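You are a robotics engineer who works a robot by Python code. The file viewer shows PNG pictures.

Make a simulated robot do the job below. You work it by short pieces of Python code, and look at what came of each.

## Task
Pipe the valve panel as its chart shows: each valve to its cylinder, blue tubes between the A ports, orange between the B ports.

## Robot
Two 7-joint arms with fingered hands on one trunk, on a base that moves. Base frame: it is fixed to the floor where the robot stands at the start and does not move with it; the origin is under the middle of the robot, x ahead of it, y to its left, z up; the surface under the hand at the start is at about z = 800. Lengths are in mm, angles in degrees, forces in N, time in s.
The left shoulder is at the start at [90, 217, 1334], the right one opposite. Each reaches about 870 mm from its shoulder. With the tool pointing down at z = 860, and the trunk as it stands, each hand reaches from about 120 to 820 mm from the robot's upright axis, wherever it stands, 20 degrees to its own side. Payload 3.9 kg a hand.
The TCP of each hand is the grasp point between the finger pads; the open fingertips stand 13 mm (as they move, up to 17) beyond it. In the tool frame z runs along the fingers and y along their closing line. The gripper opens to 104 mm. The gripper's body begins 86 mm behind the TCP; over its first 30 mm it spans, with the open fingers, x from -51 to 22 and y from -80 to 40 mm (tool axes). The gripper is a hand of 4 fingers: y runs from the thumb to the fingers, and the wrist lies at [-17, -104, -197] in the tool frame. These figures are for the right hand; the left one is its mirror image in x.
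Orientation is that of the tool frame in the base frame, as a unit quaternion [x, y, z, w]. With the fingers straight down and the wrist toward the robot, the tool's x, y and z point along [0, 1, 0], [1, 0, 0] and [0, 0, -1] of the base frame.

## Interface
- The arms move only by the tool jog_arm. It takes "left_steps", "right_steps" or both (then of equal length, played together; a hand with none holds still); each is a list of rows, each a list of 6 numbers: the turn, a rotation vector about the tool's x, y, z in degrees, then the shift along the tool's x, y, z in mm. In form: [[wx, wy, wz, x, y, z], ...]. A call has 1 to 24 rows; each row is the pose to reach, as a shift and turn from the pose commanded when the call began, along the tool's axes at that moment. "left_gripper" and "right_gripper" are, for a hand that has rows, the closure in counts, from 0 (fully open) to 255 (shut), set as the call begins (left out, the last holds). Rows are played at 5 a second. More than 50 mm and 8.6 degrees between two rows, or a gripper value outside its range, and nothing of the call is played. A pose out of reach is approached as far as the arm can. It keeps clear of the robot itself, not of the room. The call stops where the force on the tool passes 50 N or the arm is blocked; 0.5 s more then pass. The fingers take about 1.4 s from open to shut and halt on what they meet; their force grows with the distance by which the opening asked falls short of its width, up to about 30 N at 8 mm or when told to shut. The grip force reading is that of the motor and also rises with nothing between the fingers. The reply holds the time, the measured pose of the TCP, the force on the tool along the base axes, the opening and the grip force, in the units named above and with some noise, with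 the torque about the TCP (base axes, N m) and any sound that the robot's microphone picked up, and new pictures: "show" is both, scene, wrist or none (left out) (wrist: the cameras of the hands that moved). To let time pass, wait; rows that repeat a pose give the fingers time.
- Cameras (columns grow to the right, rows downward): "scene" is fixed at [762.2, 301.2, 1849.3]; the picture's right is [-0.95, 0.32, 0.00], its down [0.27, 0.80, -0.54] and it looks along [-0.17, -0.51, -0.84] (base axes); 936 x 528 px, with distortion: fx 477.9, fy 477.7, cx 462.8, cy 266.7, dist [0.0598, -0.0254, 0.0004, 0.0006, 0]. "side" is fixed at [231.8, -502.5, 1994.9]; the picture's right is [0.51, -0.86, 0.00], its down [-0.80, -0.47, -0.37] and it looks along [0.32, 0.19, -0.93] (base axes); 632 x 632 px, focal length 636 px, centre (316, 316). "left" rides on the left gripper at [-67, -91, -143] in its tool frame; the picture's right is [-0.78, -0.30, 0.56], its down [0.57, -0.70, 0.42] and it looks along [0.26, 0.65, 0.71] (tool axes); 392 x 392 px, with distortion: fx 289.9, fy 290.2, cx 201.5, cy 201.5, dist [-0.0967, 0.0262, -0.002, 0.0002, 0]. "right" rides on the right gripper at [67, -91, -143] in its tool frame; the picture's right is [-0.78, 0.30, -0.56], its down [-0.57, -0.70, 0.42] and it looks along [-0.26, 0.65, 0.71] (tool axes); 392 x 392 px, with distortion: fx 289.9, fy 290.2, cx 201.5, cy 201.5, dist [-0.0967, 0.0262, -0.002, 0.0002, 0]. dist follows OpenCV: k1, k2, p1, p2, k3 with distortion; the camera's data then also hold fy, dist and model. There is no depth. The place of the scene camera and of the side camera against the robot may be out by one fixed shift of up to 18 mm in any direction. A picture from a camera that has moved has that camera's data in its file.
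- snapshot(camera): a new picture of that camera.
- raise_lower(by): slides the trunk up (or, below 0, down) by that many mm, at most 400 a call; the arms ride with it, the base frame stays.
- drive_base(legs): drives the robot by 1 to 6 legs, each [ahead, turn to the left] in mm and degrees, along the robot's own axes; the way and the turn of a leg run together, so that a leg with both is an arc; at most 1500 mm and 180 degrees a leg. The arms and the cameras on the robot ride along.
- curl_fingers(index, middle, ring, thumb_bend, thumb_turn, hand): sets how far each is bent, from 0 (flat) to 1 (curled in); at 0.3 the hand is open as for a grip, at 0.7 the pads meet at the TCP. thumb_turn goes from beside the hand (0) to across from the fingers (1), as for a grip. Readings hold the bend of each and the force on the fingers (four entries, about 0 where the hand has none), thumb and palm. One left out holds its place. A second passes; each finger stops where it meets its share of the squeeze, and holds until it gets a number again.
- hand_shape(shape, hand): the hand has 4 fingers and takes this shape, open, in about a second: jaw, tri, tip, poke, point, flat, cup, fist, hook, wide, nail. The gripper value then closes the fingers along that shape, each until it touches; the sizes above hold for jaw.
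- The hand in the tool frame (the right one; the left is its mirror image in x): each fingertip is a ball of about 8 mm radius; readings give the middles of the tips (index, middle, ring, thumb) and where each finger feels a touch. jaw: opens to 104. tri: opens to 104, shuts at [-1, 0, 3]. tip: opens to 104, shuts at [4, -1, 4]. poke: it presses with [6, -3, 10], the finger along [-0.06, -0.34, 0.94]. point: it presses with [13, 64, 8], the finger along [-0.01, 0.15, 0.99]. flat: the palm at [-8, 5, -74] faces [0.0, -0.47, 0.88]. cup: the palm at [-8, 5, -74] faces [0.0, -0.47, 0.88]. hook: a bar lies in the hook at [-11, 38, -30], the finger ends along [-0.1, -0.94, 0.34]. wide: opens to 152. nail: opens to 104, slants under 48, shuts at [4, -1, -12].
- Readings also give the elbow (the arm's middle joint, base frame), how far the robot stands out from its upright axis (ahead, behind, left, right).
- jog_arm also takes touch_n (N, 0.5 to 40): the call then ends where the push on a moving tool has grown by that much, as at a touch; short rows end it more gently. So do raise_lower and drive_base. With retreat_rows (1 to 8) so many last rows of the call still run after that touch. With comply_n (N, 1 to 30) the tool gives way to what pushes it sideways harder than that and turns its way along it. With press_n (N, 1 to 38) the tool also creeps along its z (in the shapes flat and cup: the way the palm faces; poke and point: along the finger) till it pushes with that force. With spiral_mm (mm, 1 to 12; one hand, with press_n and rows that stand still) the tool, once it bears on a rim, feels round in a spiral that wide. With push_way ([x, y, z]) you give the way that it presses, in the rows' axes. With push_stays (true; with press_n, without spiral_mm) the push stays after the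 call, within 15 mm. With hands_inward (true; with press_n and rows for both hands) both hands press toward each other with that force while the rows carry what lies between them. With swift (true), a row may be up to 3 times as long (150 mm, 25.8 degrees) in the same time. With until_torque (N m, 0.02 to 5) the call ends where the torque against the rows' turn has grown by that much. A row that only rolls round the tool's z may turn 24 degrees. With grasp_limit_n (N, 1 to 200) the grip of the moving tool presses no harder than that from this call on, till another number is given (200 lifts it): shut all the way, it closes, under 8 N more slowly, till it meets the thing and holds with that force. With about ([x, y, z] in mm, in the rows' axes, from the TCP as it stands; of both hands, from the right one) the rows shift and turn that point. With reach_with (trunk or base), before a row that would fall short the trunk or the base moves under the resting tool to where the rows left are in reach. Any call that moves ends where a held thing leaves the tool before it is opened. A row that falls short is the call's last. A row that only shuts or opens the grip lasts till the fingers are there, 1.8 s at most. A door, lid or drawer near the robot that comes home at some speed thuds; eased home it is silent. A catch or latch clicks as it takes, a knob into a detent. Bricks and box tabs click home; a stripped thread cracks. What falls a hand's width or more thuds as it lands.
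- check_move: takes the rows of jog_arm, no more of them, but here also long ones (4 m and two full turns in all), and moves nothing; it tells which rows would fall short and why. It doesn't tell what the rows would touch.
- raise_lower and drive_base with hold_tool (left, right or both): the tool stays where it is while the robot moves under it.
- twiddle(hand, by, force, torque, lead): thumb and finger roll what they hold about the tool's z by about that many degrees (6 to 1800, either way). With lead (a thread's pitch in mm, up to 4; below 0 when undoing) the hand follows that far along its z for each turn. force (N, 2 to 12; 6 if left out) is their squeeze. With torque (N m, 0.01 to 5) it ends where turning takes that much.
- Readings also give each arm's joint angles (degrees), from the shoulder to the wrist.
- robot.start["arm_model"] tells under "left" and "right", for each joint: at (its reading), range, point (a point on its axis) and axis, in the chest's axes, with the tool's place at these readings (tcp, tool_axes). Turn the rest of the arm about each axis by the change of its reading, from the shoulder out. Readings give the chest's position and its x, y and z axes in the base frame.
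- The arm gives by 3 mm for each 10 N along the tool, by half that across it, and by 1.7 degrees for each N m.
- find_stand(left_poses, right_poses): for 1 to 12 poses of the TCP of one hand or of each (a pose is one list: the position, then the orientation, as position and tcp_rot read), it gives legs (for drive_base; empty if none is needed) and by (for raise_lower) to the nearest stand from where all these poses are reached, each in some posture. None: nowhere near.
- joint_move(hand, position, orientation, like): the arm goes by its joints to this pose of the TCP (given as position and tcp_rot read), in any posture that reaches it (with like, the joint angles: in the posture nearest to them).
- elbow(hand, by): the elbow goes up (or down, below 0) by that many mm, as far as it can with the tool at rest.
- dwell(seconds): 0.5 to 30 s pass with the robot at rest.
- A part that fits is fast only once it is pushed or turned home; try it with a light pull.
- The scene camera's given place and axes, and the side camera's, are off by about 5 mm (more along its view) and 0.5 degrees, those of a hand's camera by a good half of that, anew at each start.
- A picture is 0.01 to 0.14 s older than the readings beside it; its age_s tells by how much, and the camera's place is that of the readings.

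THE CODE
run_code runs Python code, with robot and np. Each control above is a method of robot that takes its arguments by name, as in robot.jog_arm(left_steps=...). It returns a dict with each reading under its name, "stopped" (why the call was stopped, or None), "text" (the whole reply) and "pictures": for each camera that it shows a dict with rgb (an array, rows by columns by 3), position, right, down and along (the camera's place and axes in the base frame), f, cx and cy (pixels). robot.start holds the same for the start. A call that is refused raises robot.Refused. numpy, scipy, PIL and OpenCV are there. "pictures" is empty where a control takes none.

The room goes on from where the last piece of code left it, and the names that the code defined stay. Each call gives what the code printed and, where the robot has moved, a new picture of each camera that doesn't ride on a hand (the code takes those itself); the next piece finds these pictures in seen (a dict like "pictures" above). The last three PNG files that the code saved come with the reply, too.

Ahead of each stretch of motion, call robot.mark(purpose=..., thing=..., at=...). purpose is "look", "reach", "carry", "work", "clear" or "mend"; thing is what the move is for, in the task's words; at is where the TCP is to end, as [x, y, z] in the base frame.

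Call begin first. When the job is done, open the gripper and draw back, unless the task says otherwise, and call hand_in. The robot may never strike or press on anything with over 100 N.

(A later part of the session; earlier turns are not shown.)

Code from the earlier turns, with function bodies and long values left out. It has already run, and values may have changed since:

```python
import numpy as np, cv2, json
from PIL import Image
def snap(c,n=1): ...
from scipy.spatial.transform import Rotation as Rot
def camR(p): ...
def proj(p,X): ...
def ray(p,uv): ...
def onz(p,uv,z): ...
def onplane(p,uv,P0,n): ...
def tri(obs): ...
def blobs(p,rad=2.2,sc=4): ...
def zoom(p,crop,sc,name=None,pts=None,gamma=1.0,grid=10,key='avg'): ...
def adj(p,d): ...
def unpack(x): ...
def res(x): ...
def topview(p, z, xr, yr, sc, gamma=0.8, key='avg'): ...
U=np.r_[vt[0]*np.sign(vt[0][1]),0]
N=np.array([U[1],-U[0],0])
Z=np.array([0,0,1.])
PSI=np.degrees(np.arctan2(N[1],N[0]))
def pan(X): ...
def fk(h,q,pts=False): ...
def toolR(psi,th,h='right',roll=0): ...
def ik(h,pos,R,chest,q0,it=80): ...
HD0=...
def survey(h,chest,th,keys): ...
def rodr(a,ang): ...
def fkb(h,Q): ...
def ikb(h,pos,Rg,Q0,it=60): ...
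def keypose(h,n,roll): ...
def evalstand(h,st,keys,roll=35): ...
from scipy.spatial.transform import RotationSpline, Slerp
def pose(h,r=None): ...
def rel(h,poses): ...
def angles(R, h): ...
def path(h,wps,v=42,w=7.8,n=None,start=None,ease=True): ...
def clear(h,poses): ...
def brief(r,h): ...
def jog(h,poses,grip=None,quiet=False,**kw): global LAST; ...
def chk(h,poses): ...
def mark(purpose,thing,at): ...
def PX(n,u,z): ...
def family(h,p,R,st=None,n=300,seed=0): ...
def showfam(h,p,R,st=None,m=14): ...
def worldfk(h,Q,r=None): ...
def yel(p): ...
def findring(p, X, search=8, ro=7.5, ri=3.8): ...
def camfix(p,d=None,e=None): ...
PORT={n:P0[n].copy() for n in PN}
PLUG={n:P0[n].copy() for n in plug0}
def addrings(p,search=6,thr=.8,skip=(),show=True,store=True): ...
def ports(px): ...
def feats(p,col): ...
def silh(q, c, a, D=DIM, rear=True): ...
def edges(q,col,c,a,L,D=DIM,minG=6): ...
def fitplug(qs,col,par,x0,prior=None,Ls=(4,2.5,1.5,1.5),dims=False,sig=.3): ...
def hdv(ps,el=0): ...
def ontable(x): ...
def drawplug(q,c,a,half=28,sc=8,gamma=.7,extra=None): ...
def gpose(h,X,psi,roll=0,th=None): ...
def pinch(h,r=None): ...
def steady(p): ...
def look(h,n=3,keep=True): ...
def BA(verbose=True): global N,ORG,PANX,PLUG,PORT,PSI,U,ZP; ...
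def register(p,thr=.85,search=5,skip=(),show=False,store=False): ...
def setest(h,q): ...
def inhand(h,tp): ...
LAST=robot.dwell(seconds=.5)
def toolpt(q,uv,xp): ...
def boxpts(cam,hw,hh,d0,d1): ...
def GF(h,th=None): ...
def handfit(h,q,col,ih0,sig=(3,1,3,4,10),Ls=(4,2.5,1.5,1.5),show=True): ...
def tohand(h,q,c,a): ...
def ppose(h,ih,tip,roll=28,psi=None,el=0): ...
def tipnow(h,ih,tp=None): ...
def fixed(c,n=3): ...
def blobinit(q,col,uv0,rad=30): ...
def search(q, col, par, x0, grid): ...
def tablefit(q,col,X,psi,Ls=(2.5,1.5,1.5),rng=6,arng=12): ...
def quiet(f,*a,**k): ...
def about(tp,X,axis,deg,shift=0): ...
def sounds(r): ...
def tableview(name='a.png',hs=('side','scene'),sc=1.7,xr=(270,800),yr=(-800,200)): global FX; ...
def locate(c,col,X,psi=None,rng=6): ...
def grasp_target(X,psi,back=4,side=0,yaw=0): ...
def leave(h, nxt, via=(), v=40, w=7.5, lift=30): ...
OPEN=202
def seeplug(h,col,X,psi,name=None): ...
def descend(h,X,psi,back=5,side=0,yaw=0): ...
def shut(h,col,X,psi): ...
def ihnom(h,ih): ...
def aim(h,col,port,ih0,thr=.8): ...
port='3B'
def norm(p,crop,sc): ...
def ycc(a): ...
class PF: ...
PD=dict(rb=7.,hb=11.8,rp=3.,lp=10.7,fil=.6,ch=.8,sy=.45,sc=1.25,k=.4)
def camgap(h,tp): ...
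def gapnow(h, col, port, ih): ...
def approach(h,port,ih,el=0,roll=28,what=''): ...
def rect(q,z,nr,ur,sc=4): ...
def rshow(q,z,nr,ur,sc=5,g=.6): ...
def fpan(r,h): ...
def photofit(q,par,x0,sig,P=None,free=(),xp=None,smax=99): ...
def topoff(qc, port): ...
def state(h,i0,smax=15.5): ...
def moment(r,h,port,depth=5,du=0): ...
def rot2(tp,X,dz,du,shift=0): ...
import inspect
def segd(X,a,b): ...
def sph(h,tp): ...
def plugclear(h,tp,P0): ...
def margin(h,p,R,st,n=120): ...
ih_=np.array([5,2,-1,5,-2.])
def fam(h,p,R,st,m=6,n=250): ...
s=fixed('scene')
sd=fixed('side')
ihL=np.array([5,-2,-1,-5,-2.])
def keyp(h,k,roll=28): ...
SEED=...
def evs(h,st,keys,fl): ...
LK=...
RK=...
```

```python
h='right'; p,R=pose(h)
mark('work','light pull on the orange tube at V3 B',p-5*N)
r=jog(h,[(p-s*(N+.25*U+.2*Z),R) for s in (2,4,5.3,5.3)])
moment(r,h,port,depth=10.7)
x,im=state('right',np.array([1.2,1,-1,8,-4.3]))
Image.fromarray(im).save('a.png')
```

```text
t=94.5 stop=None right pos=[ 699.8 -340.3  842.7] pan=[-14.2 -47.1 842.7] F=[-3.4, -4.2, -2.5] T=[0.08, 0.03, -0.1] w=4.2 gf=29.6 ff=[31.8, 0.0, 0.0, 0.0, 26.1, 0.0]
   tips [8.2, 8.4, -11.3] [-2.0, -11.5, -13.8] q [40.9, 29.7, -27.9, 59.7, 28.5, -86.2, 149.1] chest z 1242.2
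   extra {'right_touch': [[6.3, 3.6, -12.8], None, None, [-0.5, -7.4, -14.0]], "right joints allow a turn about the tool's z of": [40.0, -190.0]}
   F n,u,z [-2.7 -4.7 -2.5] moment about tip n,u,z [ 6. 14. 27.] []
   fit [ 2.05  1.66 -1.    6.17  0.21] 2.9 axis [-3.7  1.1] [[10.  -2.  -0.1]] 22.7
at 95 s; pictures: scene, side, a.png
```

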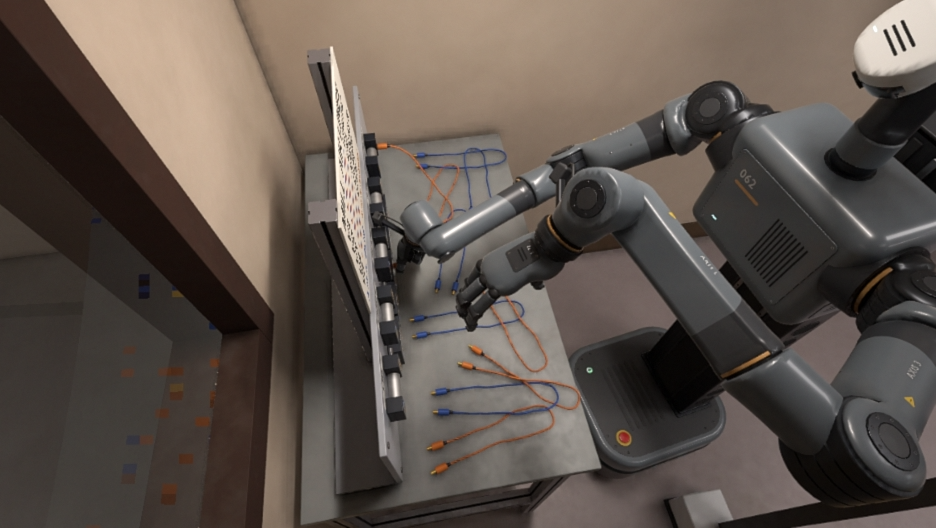

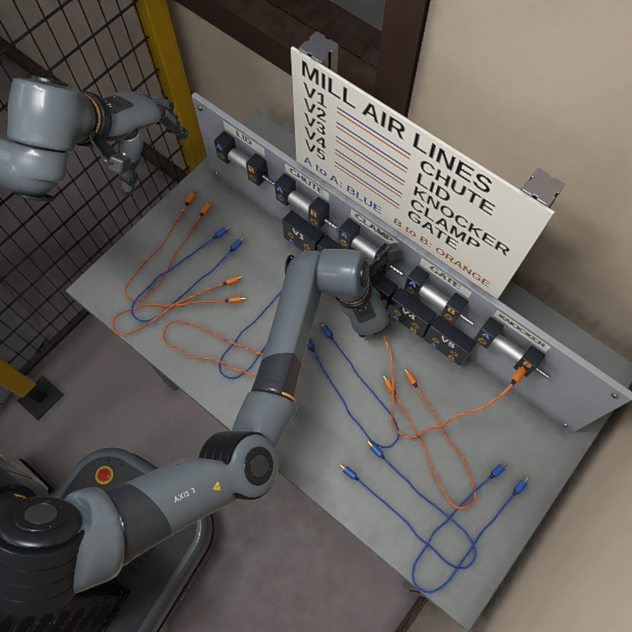

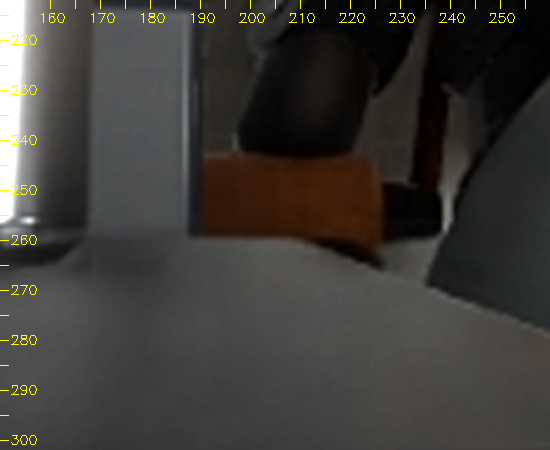

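```python
def pregrasp(h,X,psi,back=6,side=0,yaw=0,dz=14,roll=0):
    Xg,hd=grasp_target(X,psi,back,side,yaw); return gpose(h,Xg+[0,0,dz],hd,roll)
def up(tp,dz,dn=0): return tp[0]+dz*Z+dn*N,tp[1]
def mixR(Ra,Rb,f): return Slerp([0,1],Rot.from_matrix([Ra,Rb]))(f).as_matrix()
p,R=pose(h)
r=jog(h,[(p-s*(N+.4*U+.2*Z),R) for s in (2,4,4)]); F,M=moment(r,h,port,depth=10.7)
if F[0]>1.5:
    X,psi=PLUG['B4b'],HD0['B4b']; tgt=pregrasp(h,X,psi)
    p,R=pose(h)
    via=[(p-55*N+50*Z-15*U,mixR(R,tgt[1],.1)),up(tgt,45)]
    w=leave(h,[tgt],via=via); print(len(w)); c=chk(h,w)
```

```text
t=95.3 stop=None right pos=[ 698.7 -341.6  843.4] pan=[-15.1 -48.6 843.4] F=[6.3, -4.3, -1.6] T=[0.07, 0.12, -0.05] w=4.0 gf=30.5 ff=[31.3, 0.0, 0.1, 0.0, 27.1, 0.0]
   tips [8.2, 8.4, -11.3] [-2.0, -11.5, -13.8] q [40.3, 29.9, -27.6, 60.8, 28.3, -86.7, 149.3] chest z 1241.4
   extra {'right_touch': [[6.1, 4.0, -12.4], None, None, [0.3, -6.4, -14.0]], "right joints allow a turn about the tool's z of": [40.0, -190.0]}
   F n,u,z [ 6.9 -3.3 -1.6] moment about tip n,u,z [ 8.  6. 18.] []
21
check: every row is in reach
right fingertips at the last pose, as now bent (base frame): [[411.0, -465.0, 823.0], [391.0, -496.0, 857.0], [381.0, -514.0, 856.0], [388.0, -467.0, 822.0]] ('table', (np.float64(13.2), 20, 0), 'panel', (np.float64(-0.0), 0, 5))
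at 95 s; pictures: scene, side
```

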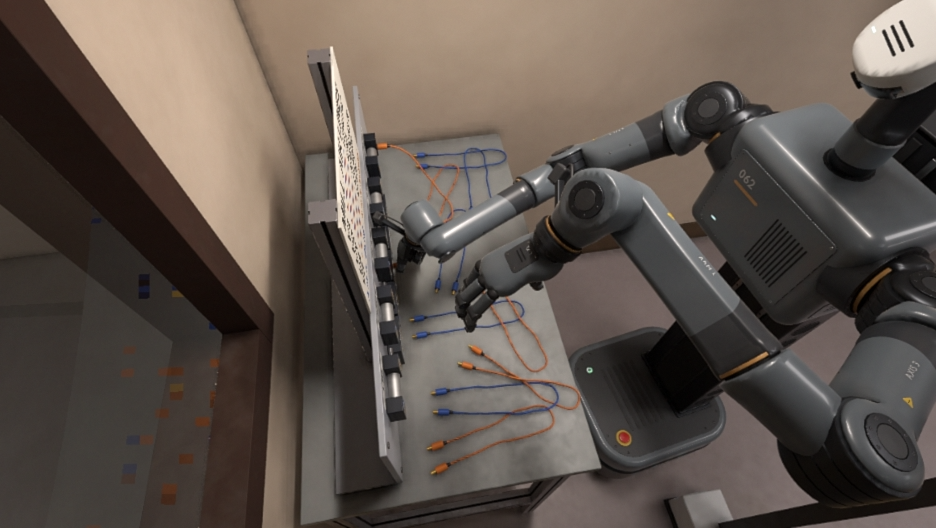

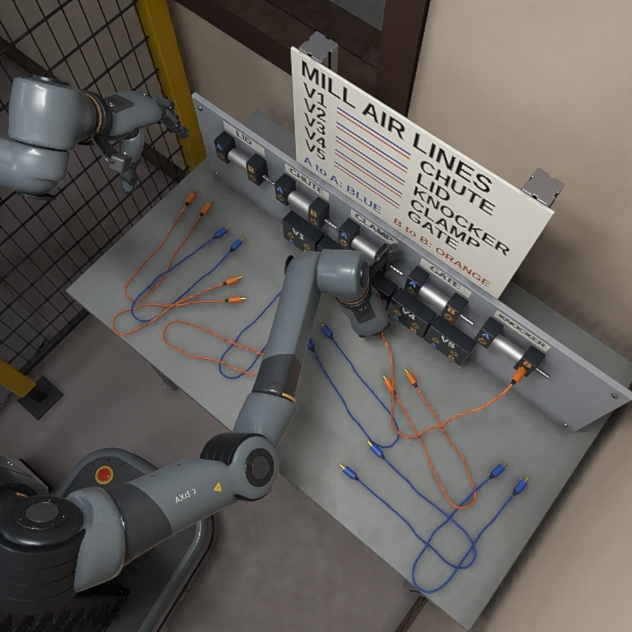

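```python
def cmdfix(h,k=.3):
    F=np.array(LAST.get(h+'_mean force',LAST[h+'_ft_force'])); LAST[h+'_position']=np.array(LAST[h+'_position'])-k*F
w=leave(h,[tgt],via=via); cmdfix(h)
mark('clear','orange tube at V3 B',w[3][0])
mark('reach','blue tube plug for V4 A',tgt[0])
r=jog(h,w,grip=OPEN)
q,X,psi=seeplug(h,'b',X,psi)
print('pinch off',(pinch(h)-grasp_target(X,psi,6)[0]).round(1))
Image.fromarray(np.hstack([drawplug(q,X,hdv(psi),half=45,sc=6,gamma=.55),cv2.resize(q['rgb'],(540,540))])).save('a.png')
```

```text
t=100.0 stop=None right pos=[ 405.  -465.3  809.6] pan=[-286.5 -215.5  809.6] F=[-0.8, -0.1, 1.0] T=[0.01, 0.02, 0.01] w=23.2 gf=0.0 ff=[0.0, 0.1, 0.0, 0.1, 0.1, 0.1]
   tips [8.9, 18.3, -12.0] [1.7, -20.1, -13.5] q [-35.4, 81.3, -10.7, 109.1, 55.5, -10.2, 53.4] chest z 1240.7
   extra {"right joints allow a turn about the tool's z of": [150.0, -10.0]}
  reg ['5A', '5B'] shift [ 0.43  1.71  0.83  0.   -0.02  0.01] res [0.1 0.1]
  plug [ 399.62 -460.52   80.46] pan [-293. -212.] [36]
pinch off [ 4.9  2.6 14.5]
at 100 s; pictures: scene, side, a.png
```

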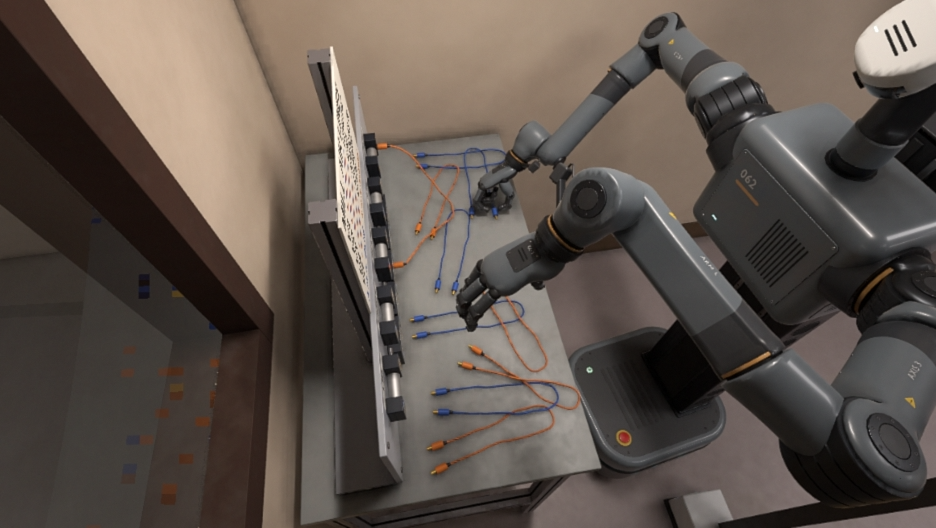

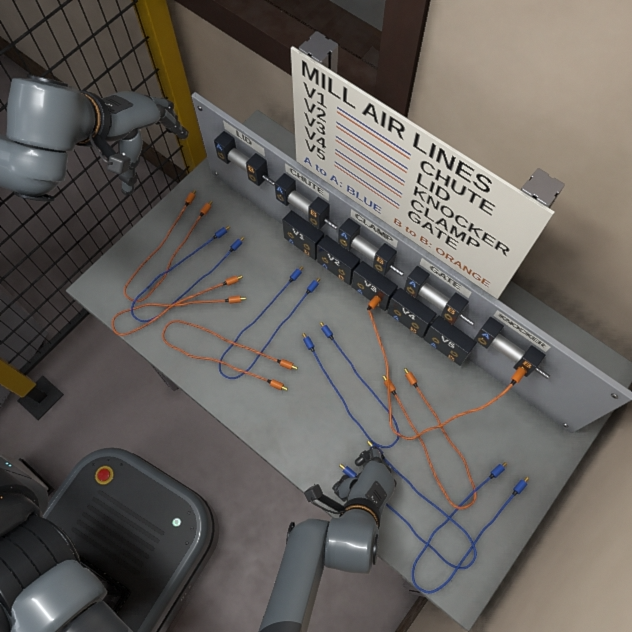

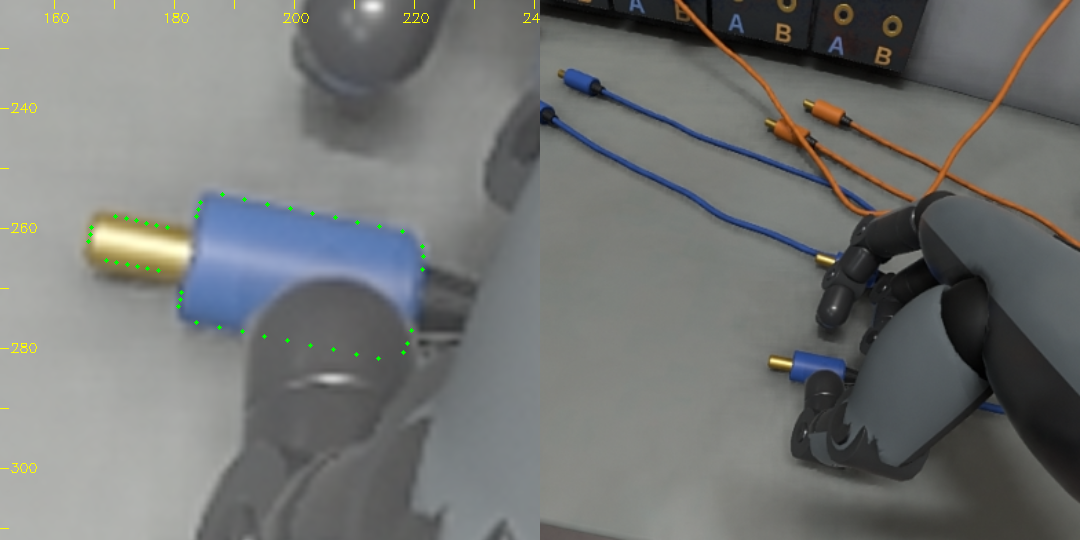

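```python
r=descend(h,X,psi,back=6)
q,ih,im=shut(h,'b',X,psi)
Image.fromarray(im).save('a.png')
```

```text
t=102.2 stop=stopped in row 8 (right hand): the force on the tool changed by as much as was asked; the commanded pose now lies on the row's line, as far along as the tool got right pos=[ 399.3 -468.3  795.5] pan=[-291.7 -219.4  795.5] F=[0.3, -0.6, 1.2] T=[0.01, -0.02, 0.01] w=23.0 gf=0.1 ff=[0.1, 0.0, 0.0, 0.0, 1.4, 0.0]
   tips [8.9, 18.3, -12.0] [-0.1, -20.0, -12.9] q [-34.8, 77.6, -11.0, 107.7, 53.4, -11.8, 53.7] chest z 1240.6
   extra {'right_touch': [None, None, None, [-4.8, -13.2, -5.7]], "right joints allow a turn about the tool's z of": [150.0, -10.0], 'stopped in row 8 (right hand)': "the force on the tool changed by as much as was asked; the commanded pose now lies on the row's line, as far along as the tool got"}
   pinch height over plug axis 0.2 off [-0.7 -2.2]
t=104.5 stop=None right pos=[ 399.2 -467.8  795.6] pan=[-291.9 -218.9  795.6] F=[0.3, 1.6, 4.5] T=[-0.02, 0.05, -0.02] w=7.7 gf=16.2 ff=[13.9, 0.1, 0.0, 0.0, 17.2, 0.0]
   tips [7.9, 8.1, -12.0] [-0.8, -14.7, -14.2] q [-34.8, 77.4, -11.0, 107.7, 53.2, -11.8, 53.7] chest z 1240.7
   extra {'left_mean force': [0.11, -0.07, 0.1], 'right_mean force': [-0.8, 0.46, 3.56], 'right_touch': [[6.0, 4.5, -11.2], None, None, [-0.4, -8.5, -8.8]], "right joints allow a turn about the tool's z of": [150.0, -10.0]}
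  no rings
  plug [ 396.36 -461.9    86.98] pan [-296. -214.] [35]
  gripped [ 5.87  3.07 -0.45  6.48 -0.02]
at 105 s; pictures: scene, side, a.png
```

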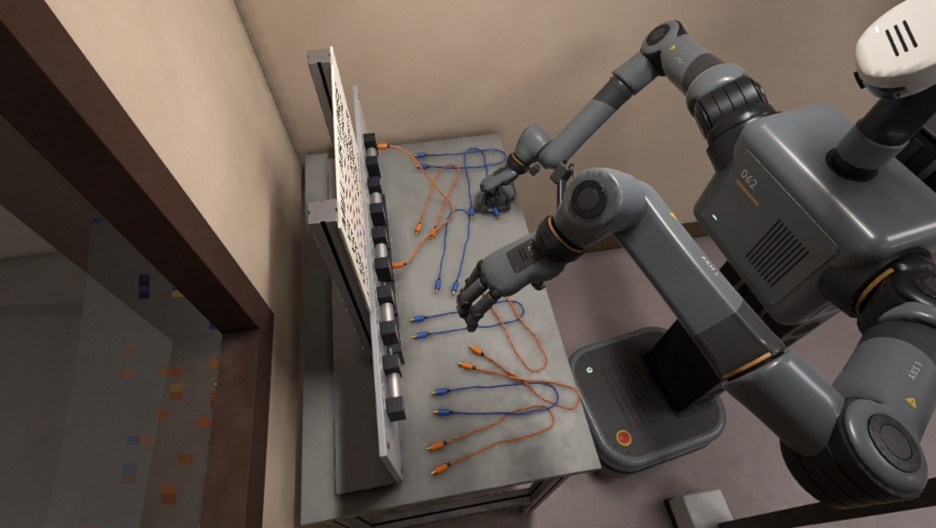

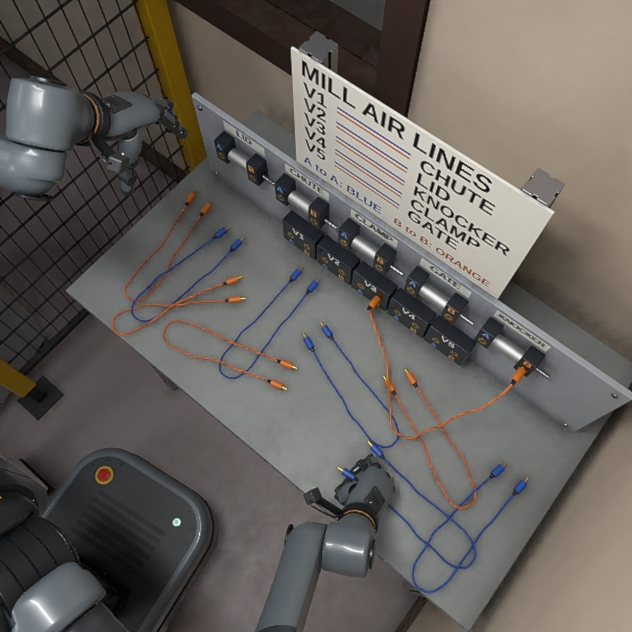

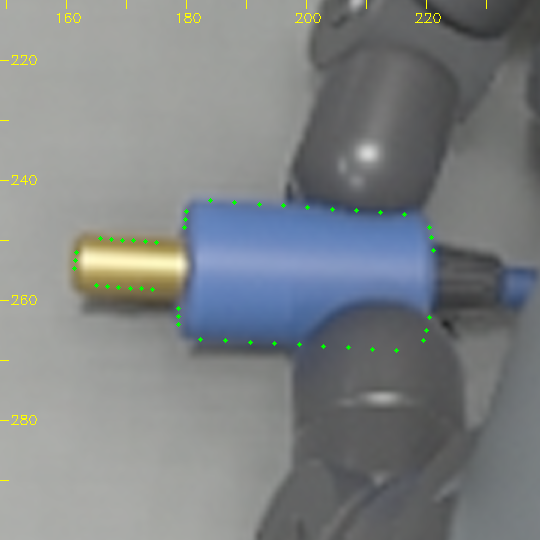

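```python
def carry(h,ih,port,via,what,roll=28,el=0,d=-25,lim=26,go=True,**kw):
    p,R=pose(h); tgt=ppose(h,ih,PORT[port]+d*N,roll,PSI,el)
    head=[(p+4*Z,R),(p+13*Z,R)]
    vs=[(np.array(x,float),mixR(R,tgt[1],f)) for x,f in via]
    w=head+path(h,vs+[(tgt[0]-22*N+6*Z,tgt[1]),tgt],start=head[-1],**kw)
    print(len(w)); c=chk(h,w)
    if not go or not c['text'].startswith('every row'): return w
    cmdfix(h); mark('carry',what,tgt[0]); return jog(h,w,grip=255,grasp_limit_n=lim)
def aim2(h,col,port,ih0,thr=.75,smax=99):
    V=look(h,3); q=register(V,thr=thr); setest(h,q)
    x0=search(q,col,inhand(h,q['tp']),ih0,[np.arange(-3,3.1,1.5),np.arange(-3,3.1,1.5),[0],[-6,0,6],[0]]); x0[2]=ih0[2]
    e=handfit(h,q,col,x0,sig=(3,3,.2,6,2.5),Ls=(2.5,1.5,1.5),show=False)
    return q,e
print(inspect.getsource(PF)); print(PD)
ih=np.array([5.9,3,-1,6.5,0]); port='4A'
p,R=pose(h)
w=carry(h,ih,port,[(p+[10,8,60],.05),((500,-400,900),.55)],'blue tube to V4 A',go=False)
```

```text
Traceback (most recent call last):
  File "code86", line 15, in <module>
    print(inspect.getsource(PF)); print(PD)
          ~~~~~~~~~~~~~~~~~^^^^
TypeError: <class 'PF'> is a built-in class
at 105 s; pictures: none, as the robot has not moved
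```

```python
print(PD)
ih=np.array([5.9,3,-1,6.5,0]); port='4A'
p,R=pose(h)
w=carry(h,ih,port,[(p+[10,8,60],.05),((500,-400,900),.55)],'blue tube to V4 A',go=False)
```

```text
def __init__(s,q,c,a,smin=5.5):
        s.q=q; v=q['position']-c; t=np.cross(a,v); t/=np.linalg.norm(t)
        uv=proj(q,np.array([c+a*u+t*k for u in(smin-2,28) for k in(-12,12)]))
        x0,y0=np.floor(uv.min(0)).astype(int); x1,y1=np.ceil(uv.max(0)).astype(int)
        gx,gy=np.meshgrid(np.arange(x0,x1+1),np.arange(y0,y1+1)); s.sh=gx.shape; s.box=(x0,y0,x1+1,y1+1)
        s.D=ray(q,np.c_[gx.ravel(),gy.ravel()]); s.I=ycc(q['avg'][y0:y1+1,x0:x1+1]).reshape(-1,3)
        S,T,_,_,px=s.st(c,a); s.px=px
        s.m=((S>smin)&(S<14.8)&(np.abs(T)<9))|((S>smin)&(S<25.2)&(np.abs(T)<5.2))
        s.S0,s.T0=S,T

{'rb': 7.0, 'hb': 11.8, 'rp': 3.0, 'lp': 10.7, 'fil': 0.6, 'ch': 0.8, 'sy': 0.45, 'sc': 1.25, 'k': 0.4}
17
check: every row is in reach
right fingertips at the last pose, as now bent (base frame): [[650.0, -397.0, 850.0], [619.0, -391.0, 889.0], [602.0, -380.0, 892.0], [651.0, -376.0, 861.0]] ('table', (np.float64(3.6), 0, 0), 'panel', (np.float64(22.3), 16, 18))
at 105 s; pictures: scene, side
```

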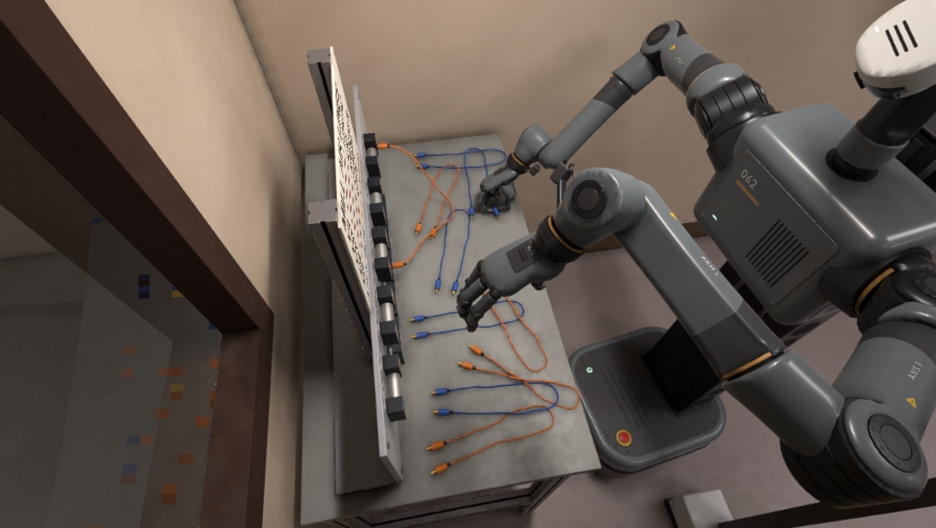

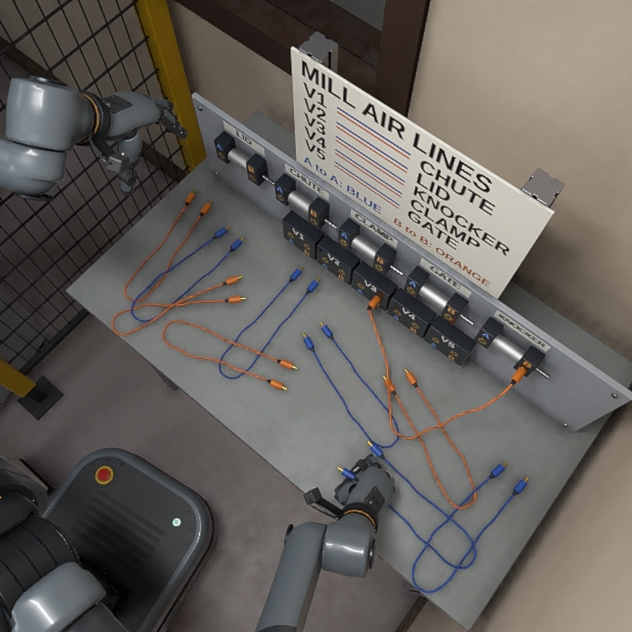

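```python
def aim2(h,col,port,ih0,thr=.75,smax=99):
    V=look(h,3); q=register(V,thr=thr); setest(h,q)
    x0=search(q,col,inhand(h,q['tp']),ih0,[np.arange(-3,3.1,1.5),np.arange(-3,3.1,1.5),[0],[-6,0,6],[0]]); x0[2]=ih0[2]
    e=handfit(h,q,col,x0,sig=(3,3,.2,6,2.5),Ls=(2.5,1.5,1.5),show=False); e[2]=ih0[2]
    x,pf,P,rms=photofit(q,inhand(h,q['tp']),e,[5,5,.05,30,30],smax=smax)
    t_,a_=tipnow(h,x); print('  edge',e.round(1),'photo',x.round(2),'rms',round(rms,1),'\n  tip rel port',(pan(t_)-pan(PORT[port]))[0].round(2),'axis',np.degrees([a_@U,a_@Z]).round(1))
    c,a=inhand(h,q['tp'])(x)
    im=drawplug(q,c,a,half=45,sc=6,gamma=.55)
    u0=proj(q,PORT[port])[0]
    im2=zoom(q,(int(u0[0])-40,int(u0[1])-45,int(u0[0])+50,int(u0[1])+45),6,gamma=.55,pts=proj(q,np.array([PORT[port]-k*N for k in(0,10,20,30)])))
    return q,x,np.hstack([im2,im,cv2.resize(q['rgb'],(540,540))])
r=carry(h,ih,port,[(p+[10,8,60],.05),((500,-400,900),.55)],'blue tube to V4 A')
q,ih,im=aim2(h,'b',port,ih); Image.fromarray(im).save('a.png')
```

```text
17
check: every row is in reach
right fingertips at the last pose, as now bent (base frame): [[650.0, -397.0, 850.0], [619.0, -391.0, 889.0], [602.0, -380.0, 892.0], [651.0, -376.0, 861.0]] ('table', (np.float64(3.6), 0, 0), 'panel', (np.float64(22.3), 16, 18))
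t=108.4 stop=None right pos=[ 653.2 -384.2  842.8] pan=[-53.5 -97.6 842.8] F=[-0.6, -0.9, -0.4] T=[-0.02, -0.02, 0.02] w=4.8 gf=14.7 ff=[24.3, 0.1, 0.1, 0.0, 24.9, 0.1]
   tips [7.9, 8.1, -12.0] [-1.1, -13.0, -14.6] q [30.9, 37.6, -24.1, 73.4, 31.8, -88.6, 144.8] chest z 1240.3
   extra {'right_touch': [[5.3, 4.3, -10.5], None, None, [0.5, -8.4, -9.9]], "right joints allow a turn about the tool's z of": [60.0, -190.0]}
  reg ['GA', '4A', '5A', '5B'] shift [ 0.08  0.86  0.22  0.01 -0.07  0.01] res [0.  0.4 0.  0.1]
  edge [ 5.4  2.4 -1.   5.5 -0.2] photo [ 5.76  2.13 -1.    7.36 -2.37] rms 2.4 
  tip rel port [-25.33   0.25  -0.81] axis [ 1.8 -1.5]
at 109 s; pictures: scene, side, a.png
```

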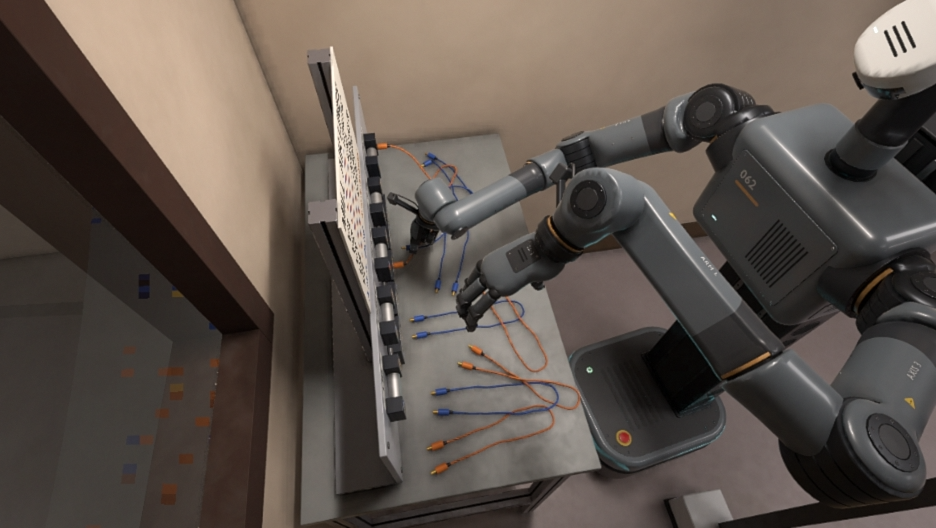

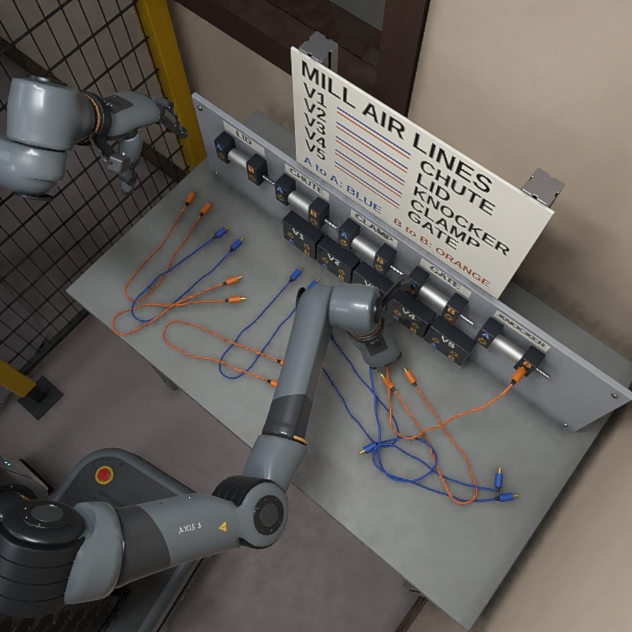

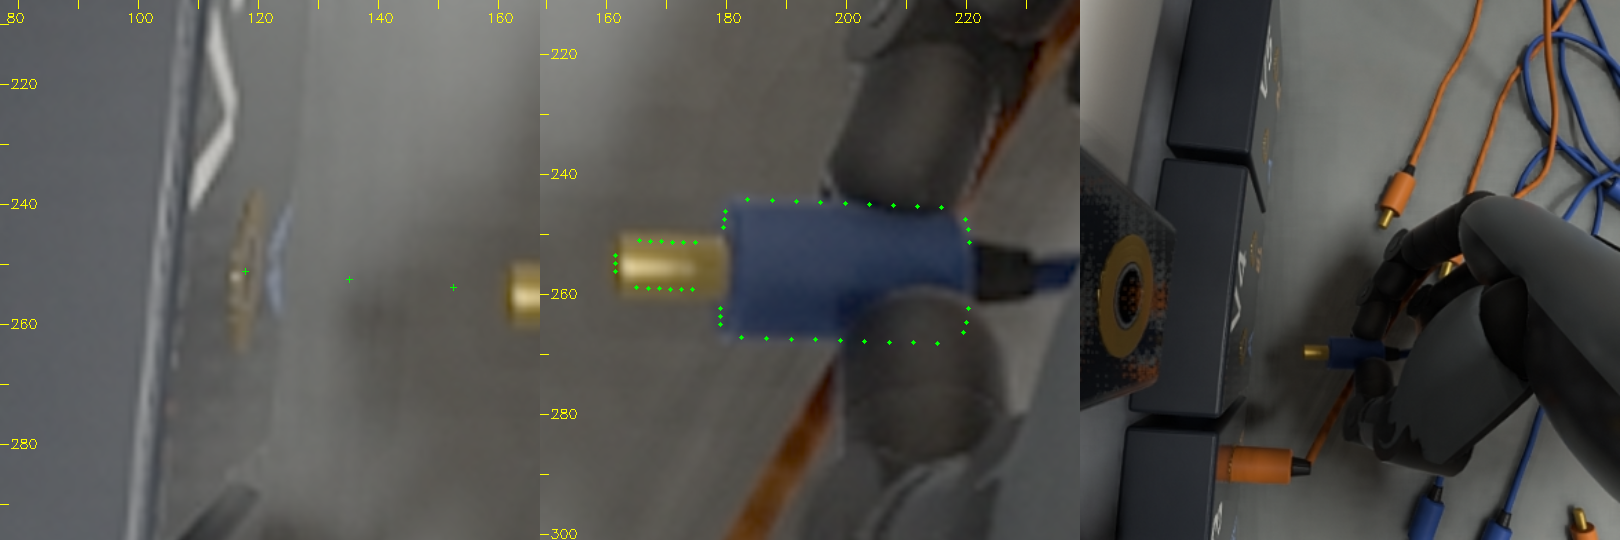

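```python
tableview('a.png',hs=('side',),sc=2.6,xr=(330,720),yr=(-800,-280))
Image.fromarray(topview(FX['side'],804,(330,720),(-800,-280),2.6)).save('a.png')
Image.fromarray(zoom(q,(250,0,392,140),7,gamma=.5)).save('b.png')
```

```text
at 109 s; pictures: a.png, b.png
```

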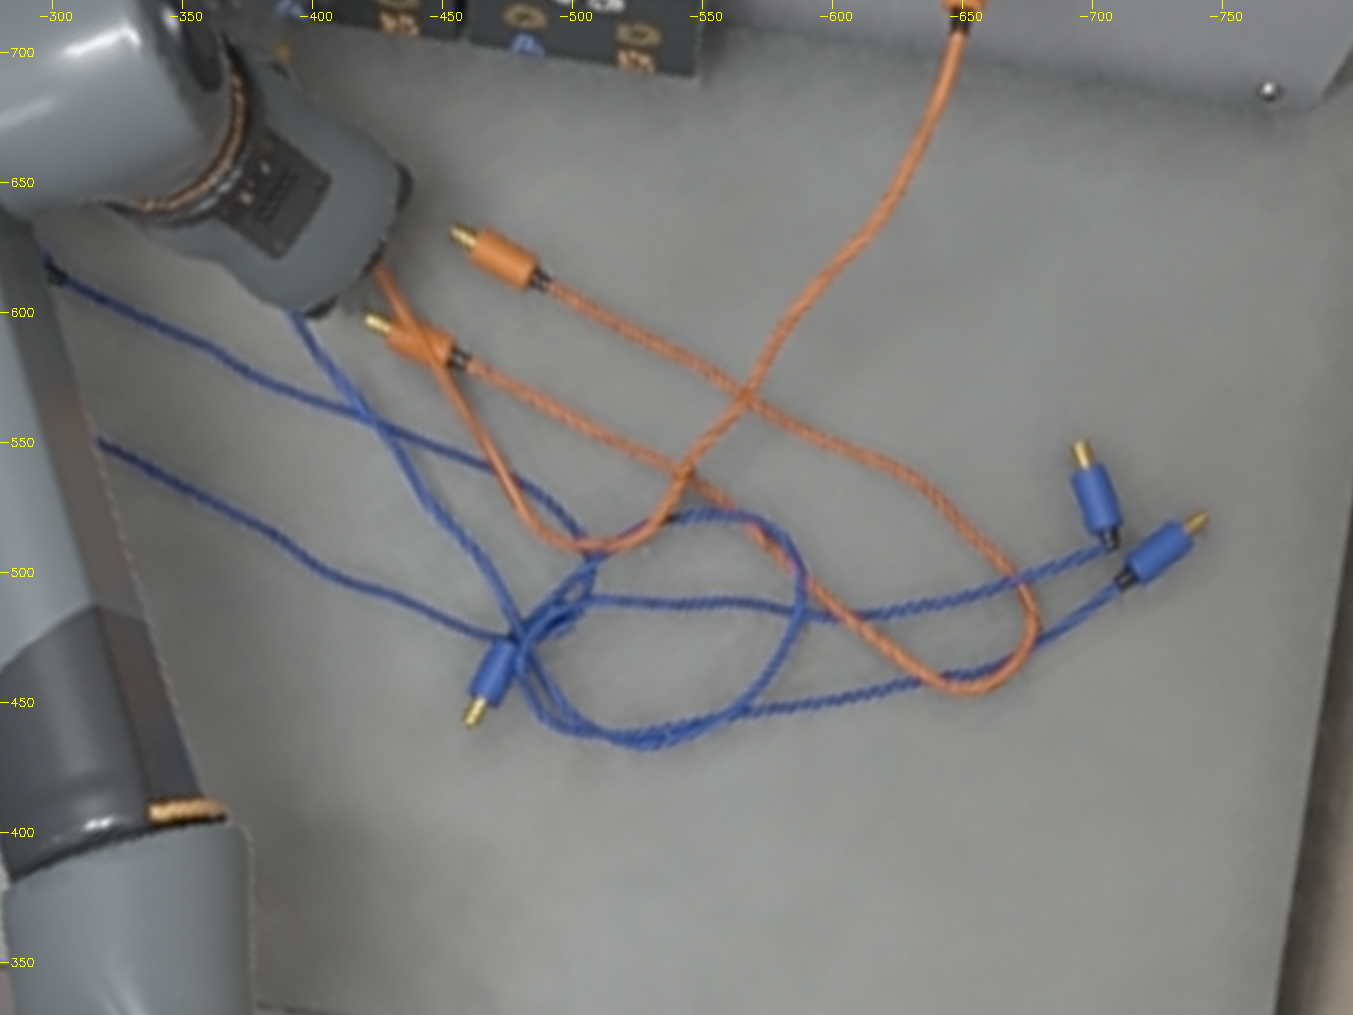

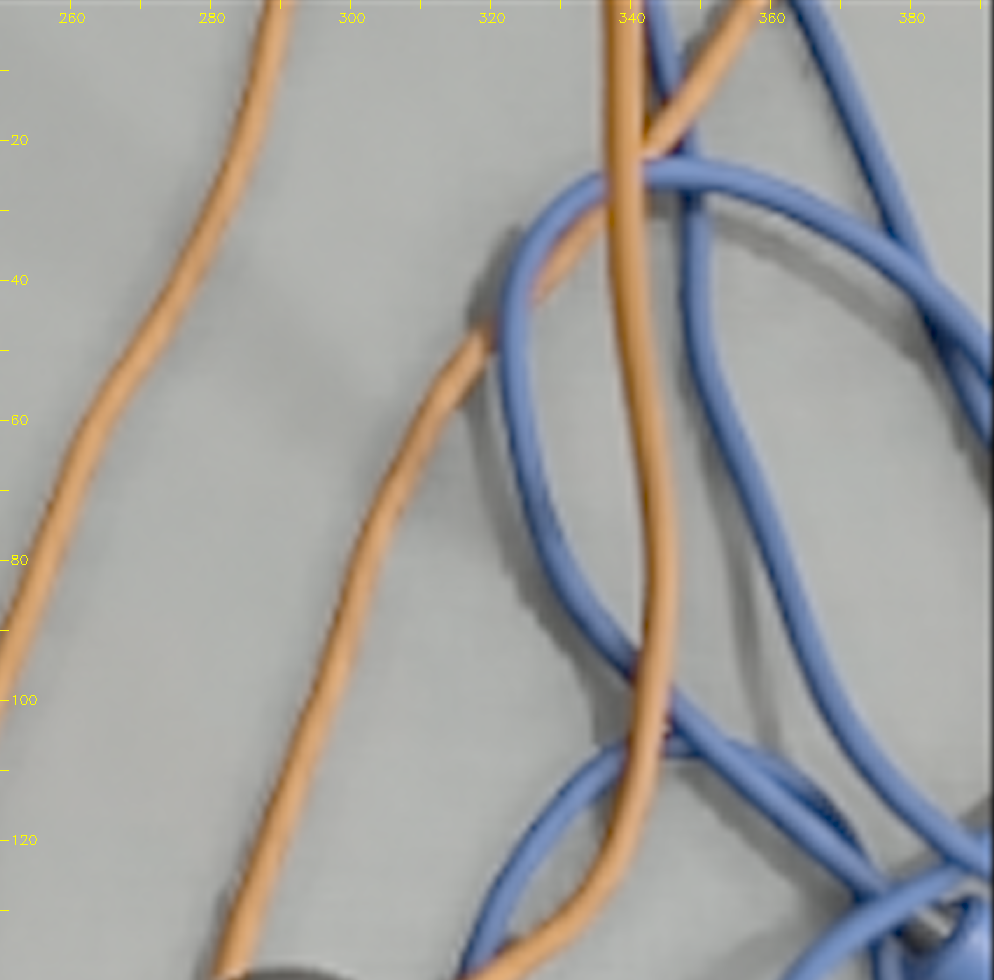

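```python
r=approach(h,port,ih,what='blue tube plug into V4 A')
moment(r,h,port)
x,im=state(h,ih); Image.fromarray(im).save('a.png')
```

```text
t=111.7 stop=stopped in row 9 (right hand): the force on the tool changed by as much as was asked; the commanded pose now lies on the row's line, as far along as the tool got right pos=[ 678.7 -387.1  842.2] pan=[-27.9 -96.6 842.2] F=[-0.3, -0.6, 0.5] T=[0.02, -0.02, 0.01] w=5.6 gf=16.3 ff=[13.8, 0.1, 0.0, 0.1, 13.3, 0.0]
   tips [7.9, 8.1, -12.0] [0.9, -13.4, -13.1] q [35.7, 36.3, -27.0, 66.0, 31.7, -85.3, 146.0] chest z 1240.0
   extra {'right_touch': [[5.3, 4.1, -8.6], None, None, [2.9, -7.6, -6.7]], "right joints allow a turn about the tool's z of": [50.0, -180.0], 'stopped in row 9 (right hand)': "the force on the tool changed by as much as was asked; the commanded pose now lies on the row's line, as far along as the tool got"}
   F n,u,z [-0.2 -0.6  0.5] moment about tip n,u,z [16.  2. 32.] []
   fit [ 6.79  1.95 -1.    3.46  3.29] 1.8 axis [-5.9  3. ] [[ 0.5 -2.5  0.3]] 7.7
at 112 s; pictures: scene, side, a.png
```

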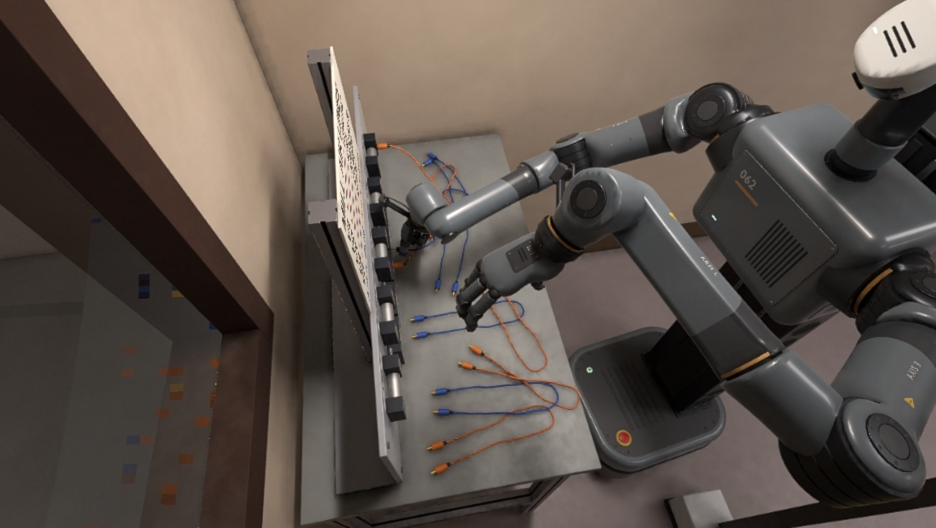

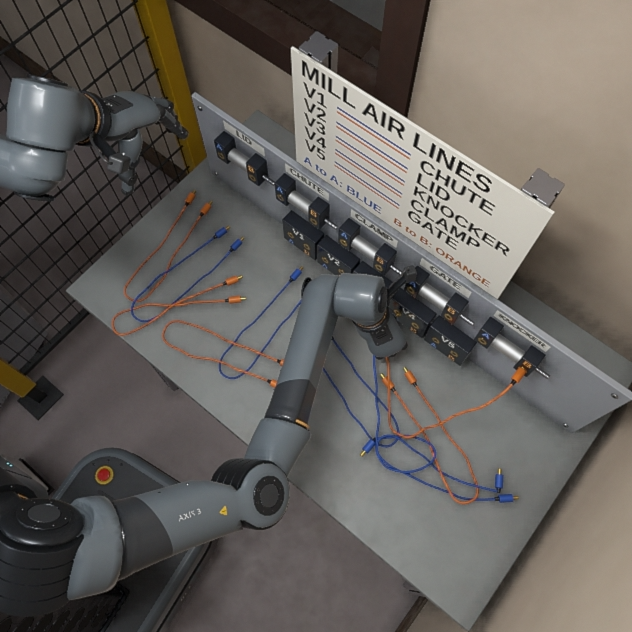

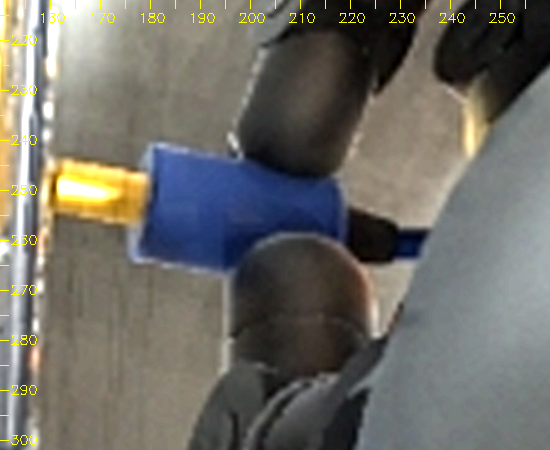

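```python
V=look(h,4,keep=False); qc=camfix(V); qc['tp']=V['tcp']; setest(h,qc)
for nm,qq,i0 in (('before',q,ih),('now',qc,x)):
    xx,pf,P,rms=photofit(qq,inhand(h,qq['tp']),i0,[5,5,10,30,30]); t_,a_=tipnow(h,xx,qq['tp']); print(nm,xx.round(2),round(rms,2),(pan(t_)-pan(PORT[port])).round(1),np.degrees([a_@U,a_@Z]).round(1))
Image.fromarray(topoff(qc,port)).save('a.png')
Image.fromarray(zoom(qc,(100,120,330,392),4,gamma=.45)).save('b.png')
print(LAST['text'])
```

```text
before [ 5.88 -1.21 -8.39  6.21 -3.32] 2.26 [[-25.6   0.6  -9.4]] [ 1.3 -2.9]
now [ 7.1  -1.37 -7.87  2.63  1.32] 4.56 [[ 0.6 -1.8 -8.1]] [-5.7  0.8]
t: 111.7
left_position: [586.1, -4.5, 1217.5]
left_tcp_rot: [0.706, 0.708, 0.001, -0.001]
left_ft_force: [-0.6, 0.3, 0.2]
left_wrist_torque: [-0.01, 0.02, 0.0]
left_gripper_width: 103.6
left_grip_force: 0.1
left_shape: jaw
left_bend: [0.3, 0.3, 0.3, 0.3, 0.98]
left_finger forces: [0.1, 0.0, 0.1, 0.0, 0.0, 0.0]
left_fingertips: [[-12.6, 59.3, 3.6], [11.6, 59.9, 4.4], [34.8, 60.1, 0.6], [0.3, -60.2, 1.1]]
left_joint angles: [93.9, 48.2, -65.4, 107.5, 68.7, -90.2, 78.3]
left_elbow: [353.3, 329.0, 1326.6]
right_position: [678.7, -387.1, 842.2]
right_tcp_rot: [0.912, -0.289, 0.201, -0.211]
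right_ft_force: [-0.3, -0.6, 0.5]
right_wrist_torque: [0.02, -0.02, 0.01]
right_gripper_width: 5.6
right_grip_force: 16.3
right_shape: nail
right_bend: [0.75, 1.0, 1.0, 0.5, 1.0]
right_finger forces: [13.8, 0.1, 0.0, 0.1, 13.3, 0.0]
right_fingertips: [[7.9, 8.1, -12.0], [-11.3, -1.8, -56.8], [-29.7, -4.8, -63.9], [0.9, -13.4, -13.1]]
right_touch: [[5.3, 4.1, -8.6], -, -, [2.9, -7.6, -6.7]]
right_joint angles: [35.7, 36.3, -27.0, 66.0, 31.7, -85.3, 146.0]
right_elbow: [264.5, -360.9, 1067.4]
right joints allow a turn about the tool's z of: [50.0, -180.0]
trunk travel left (down, up): [-693.0, 247.0]
robot x, y, heading: [2.9, 2.1, -0.0]
stands out: [716.0, 235.0, 388.0, 451.0]
chest position: [0.8, 0.4, 1240.0]
chest axes: [[1.0, 0.0, -0.0001], [0.0, 1.0, 0.0001], [0.0001, -0.0001, 1.0]]
stopped in row 9 (right hand): the force on the tool changed by as much as was asked; the commanded pose now lies on the row's line, as far along as the tool got
at 112 s; pictures: a.png, b.png
```

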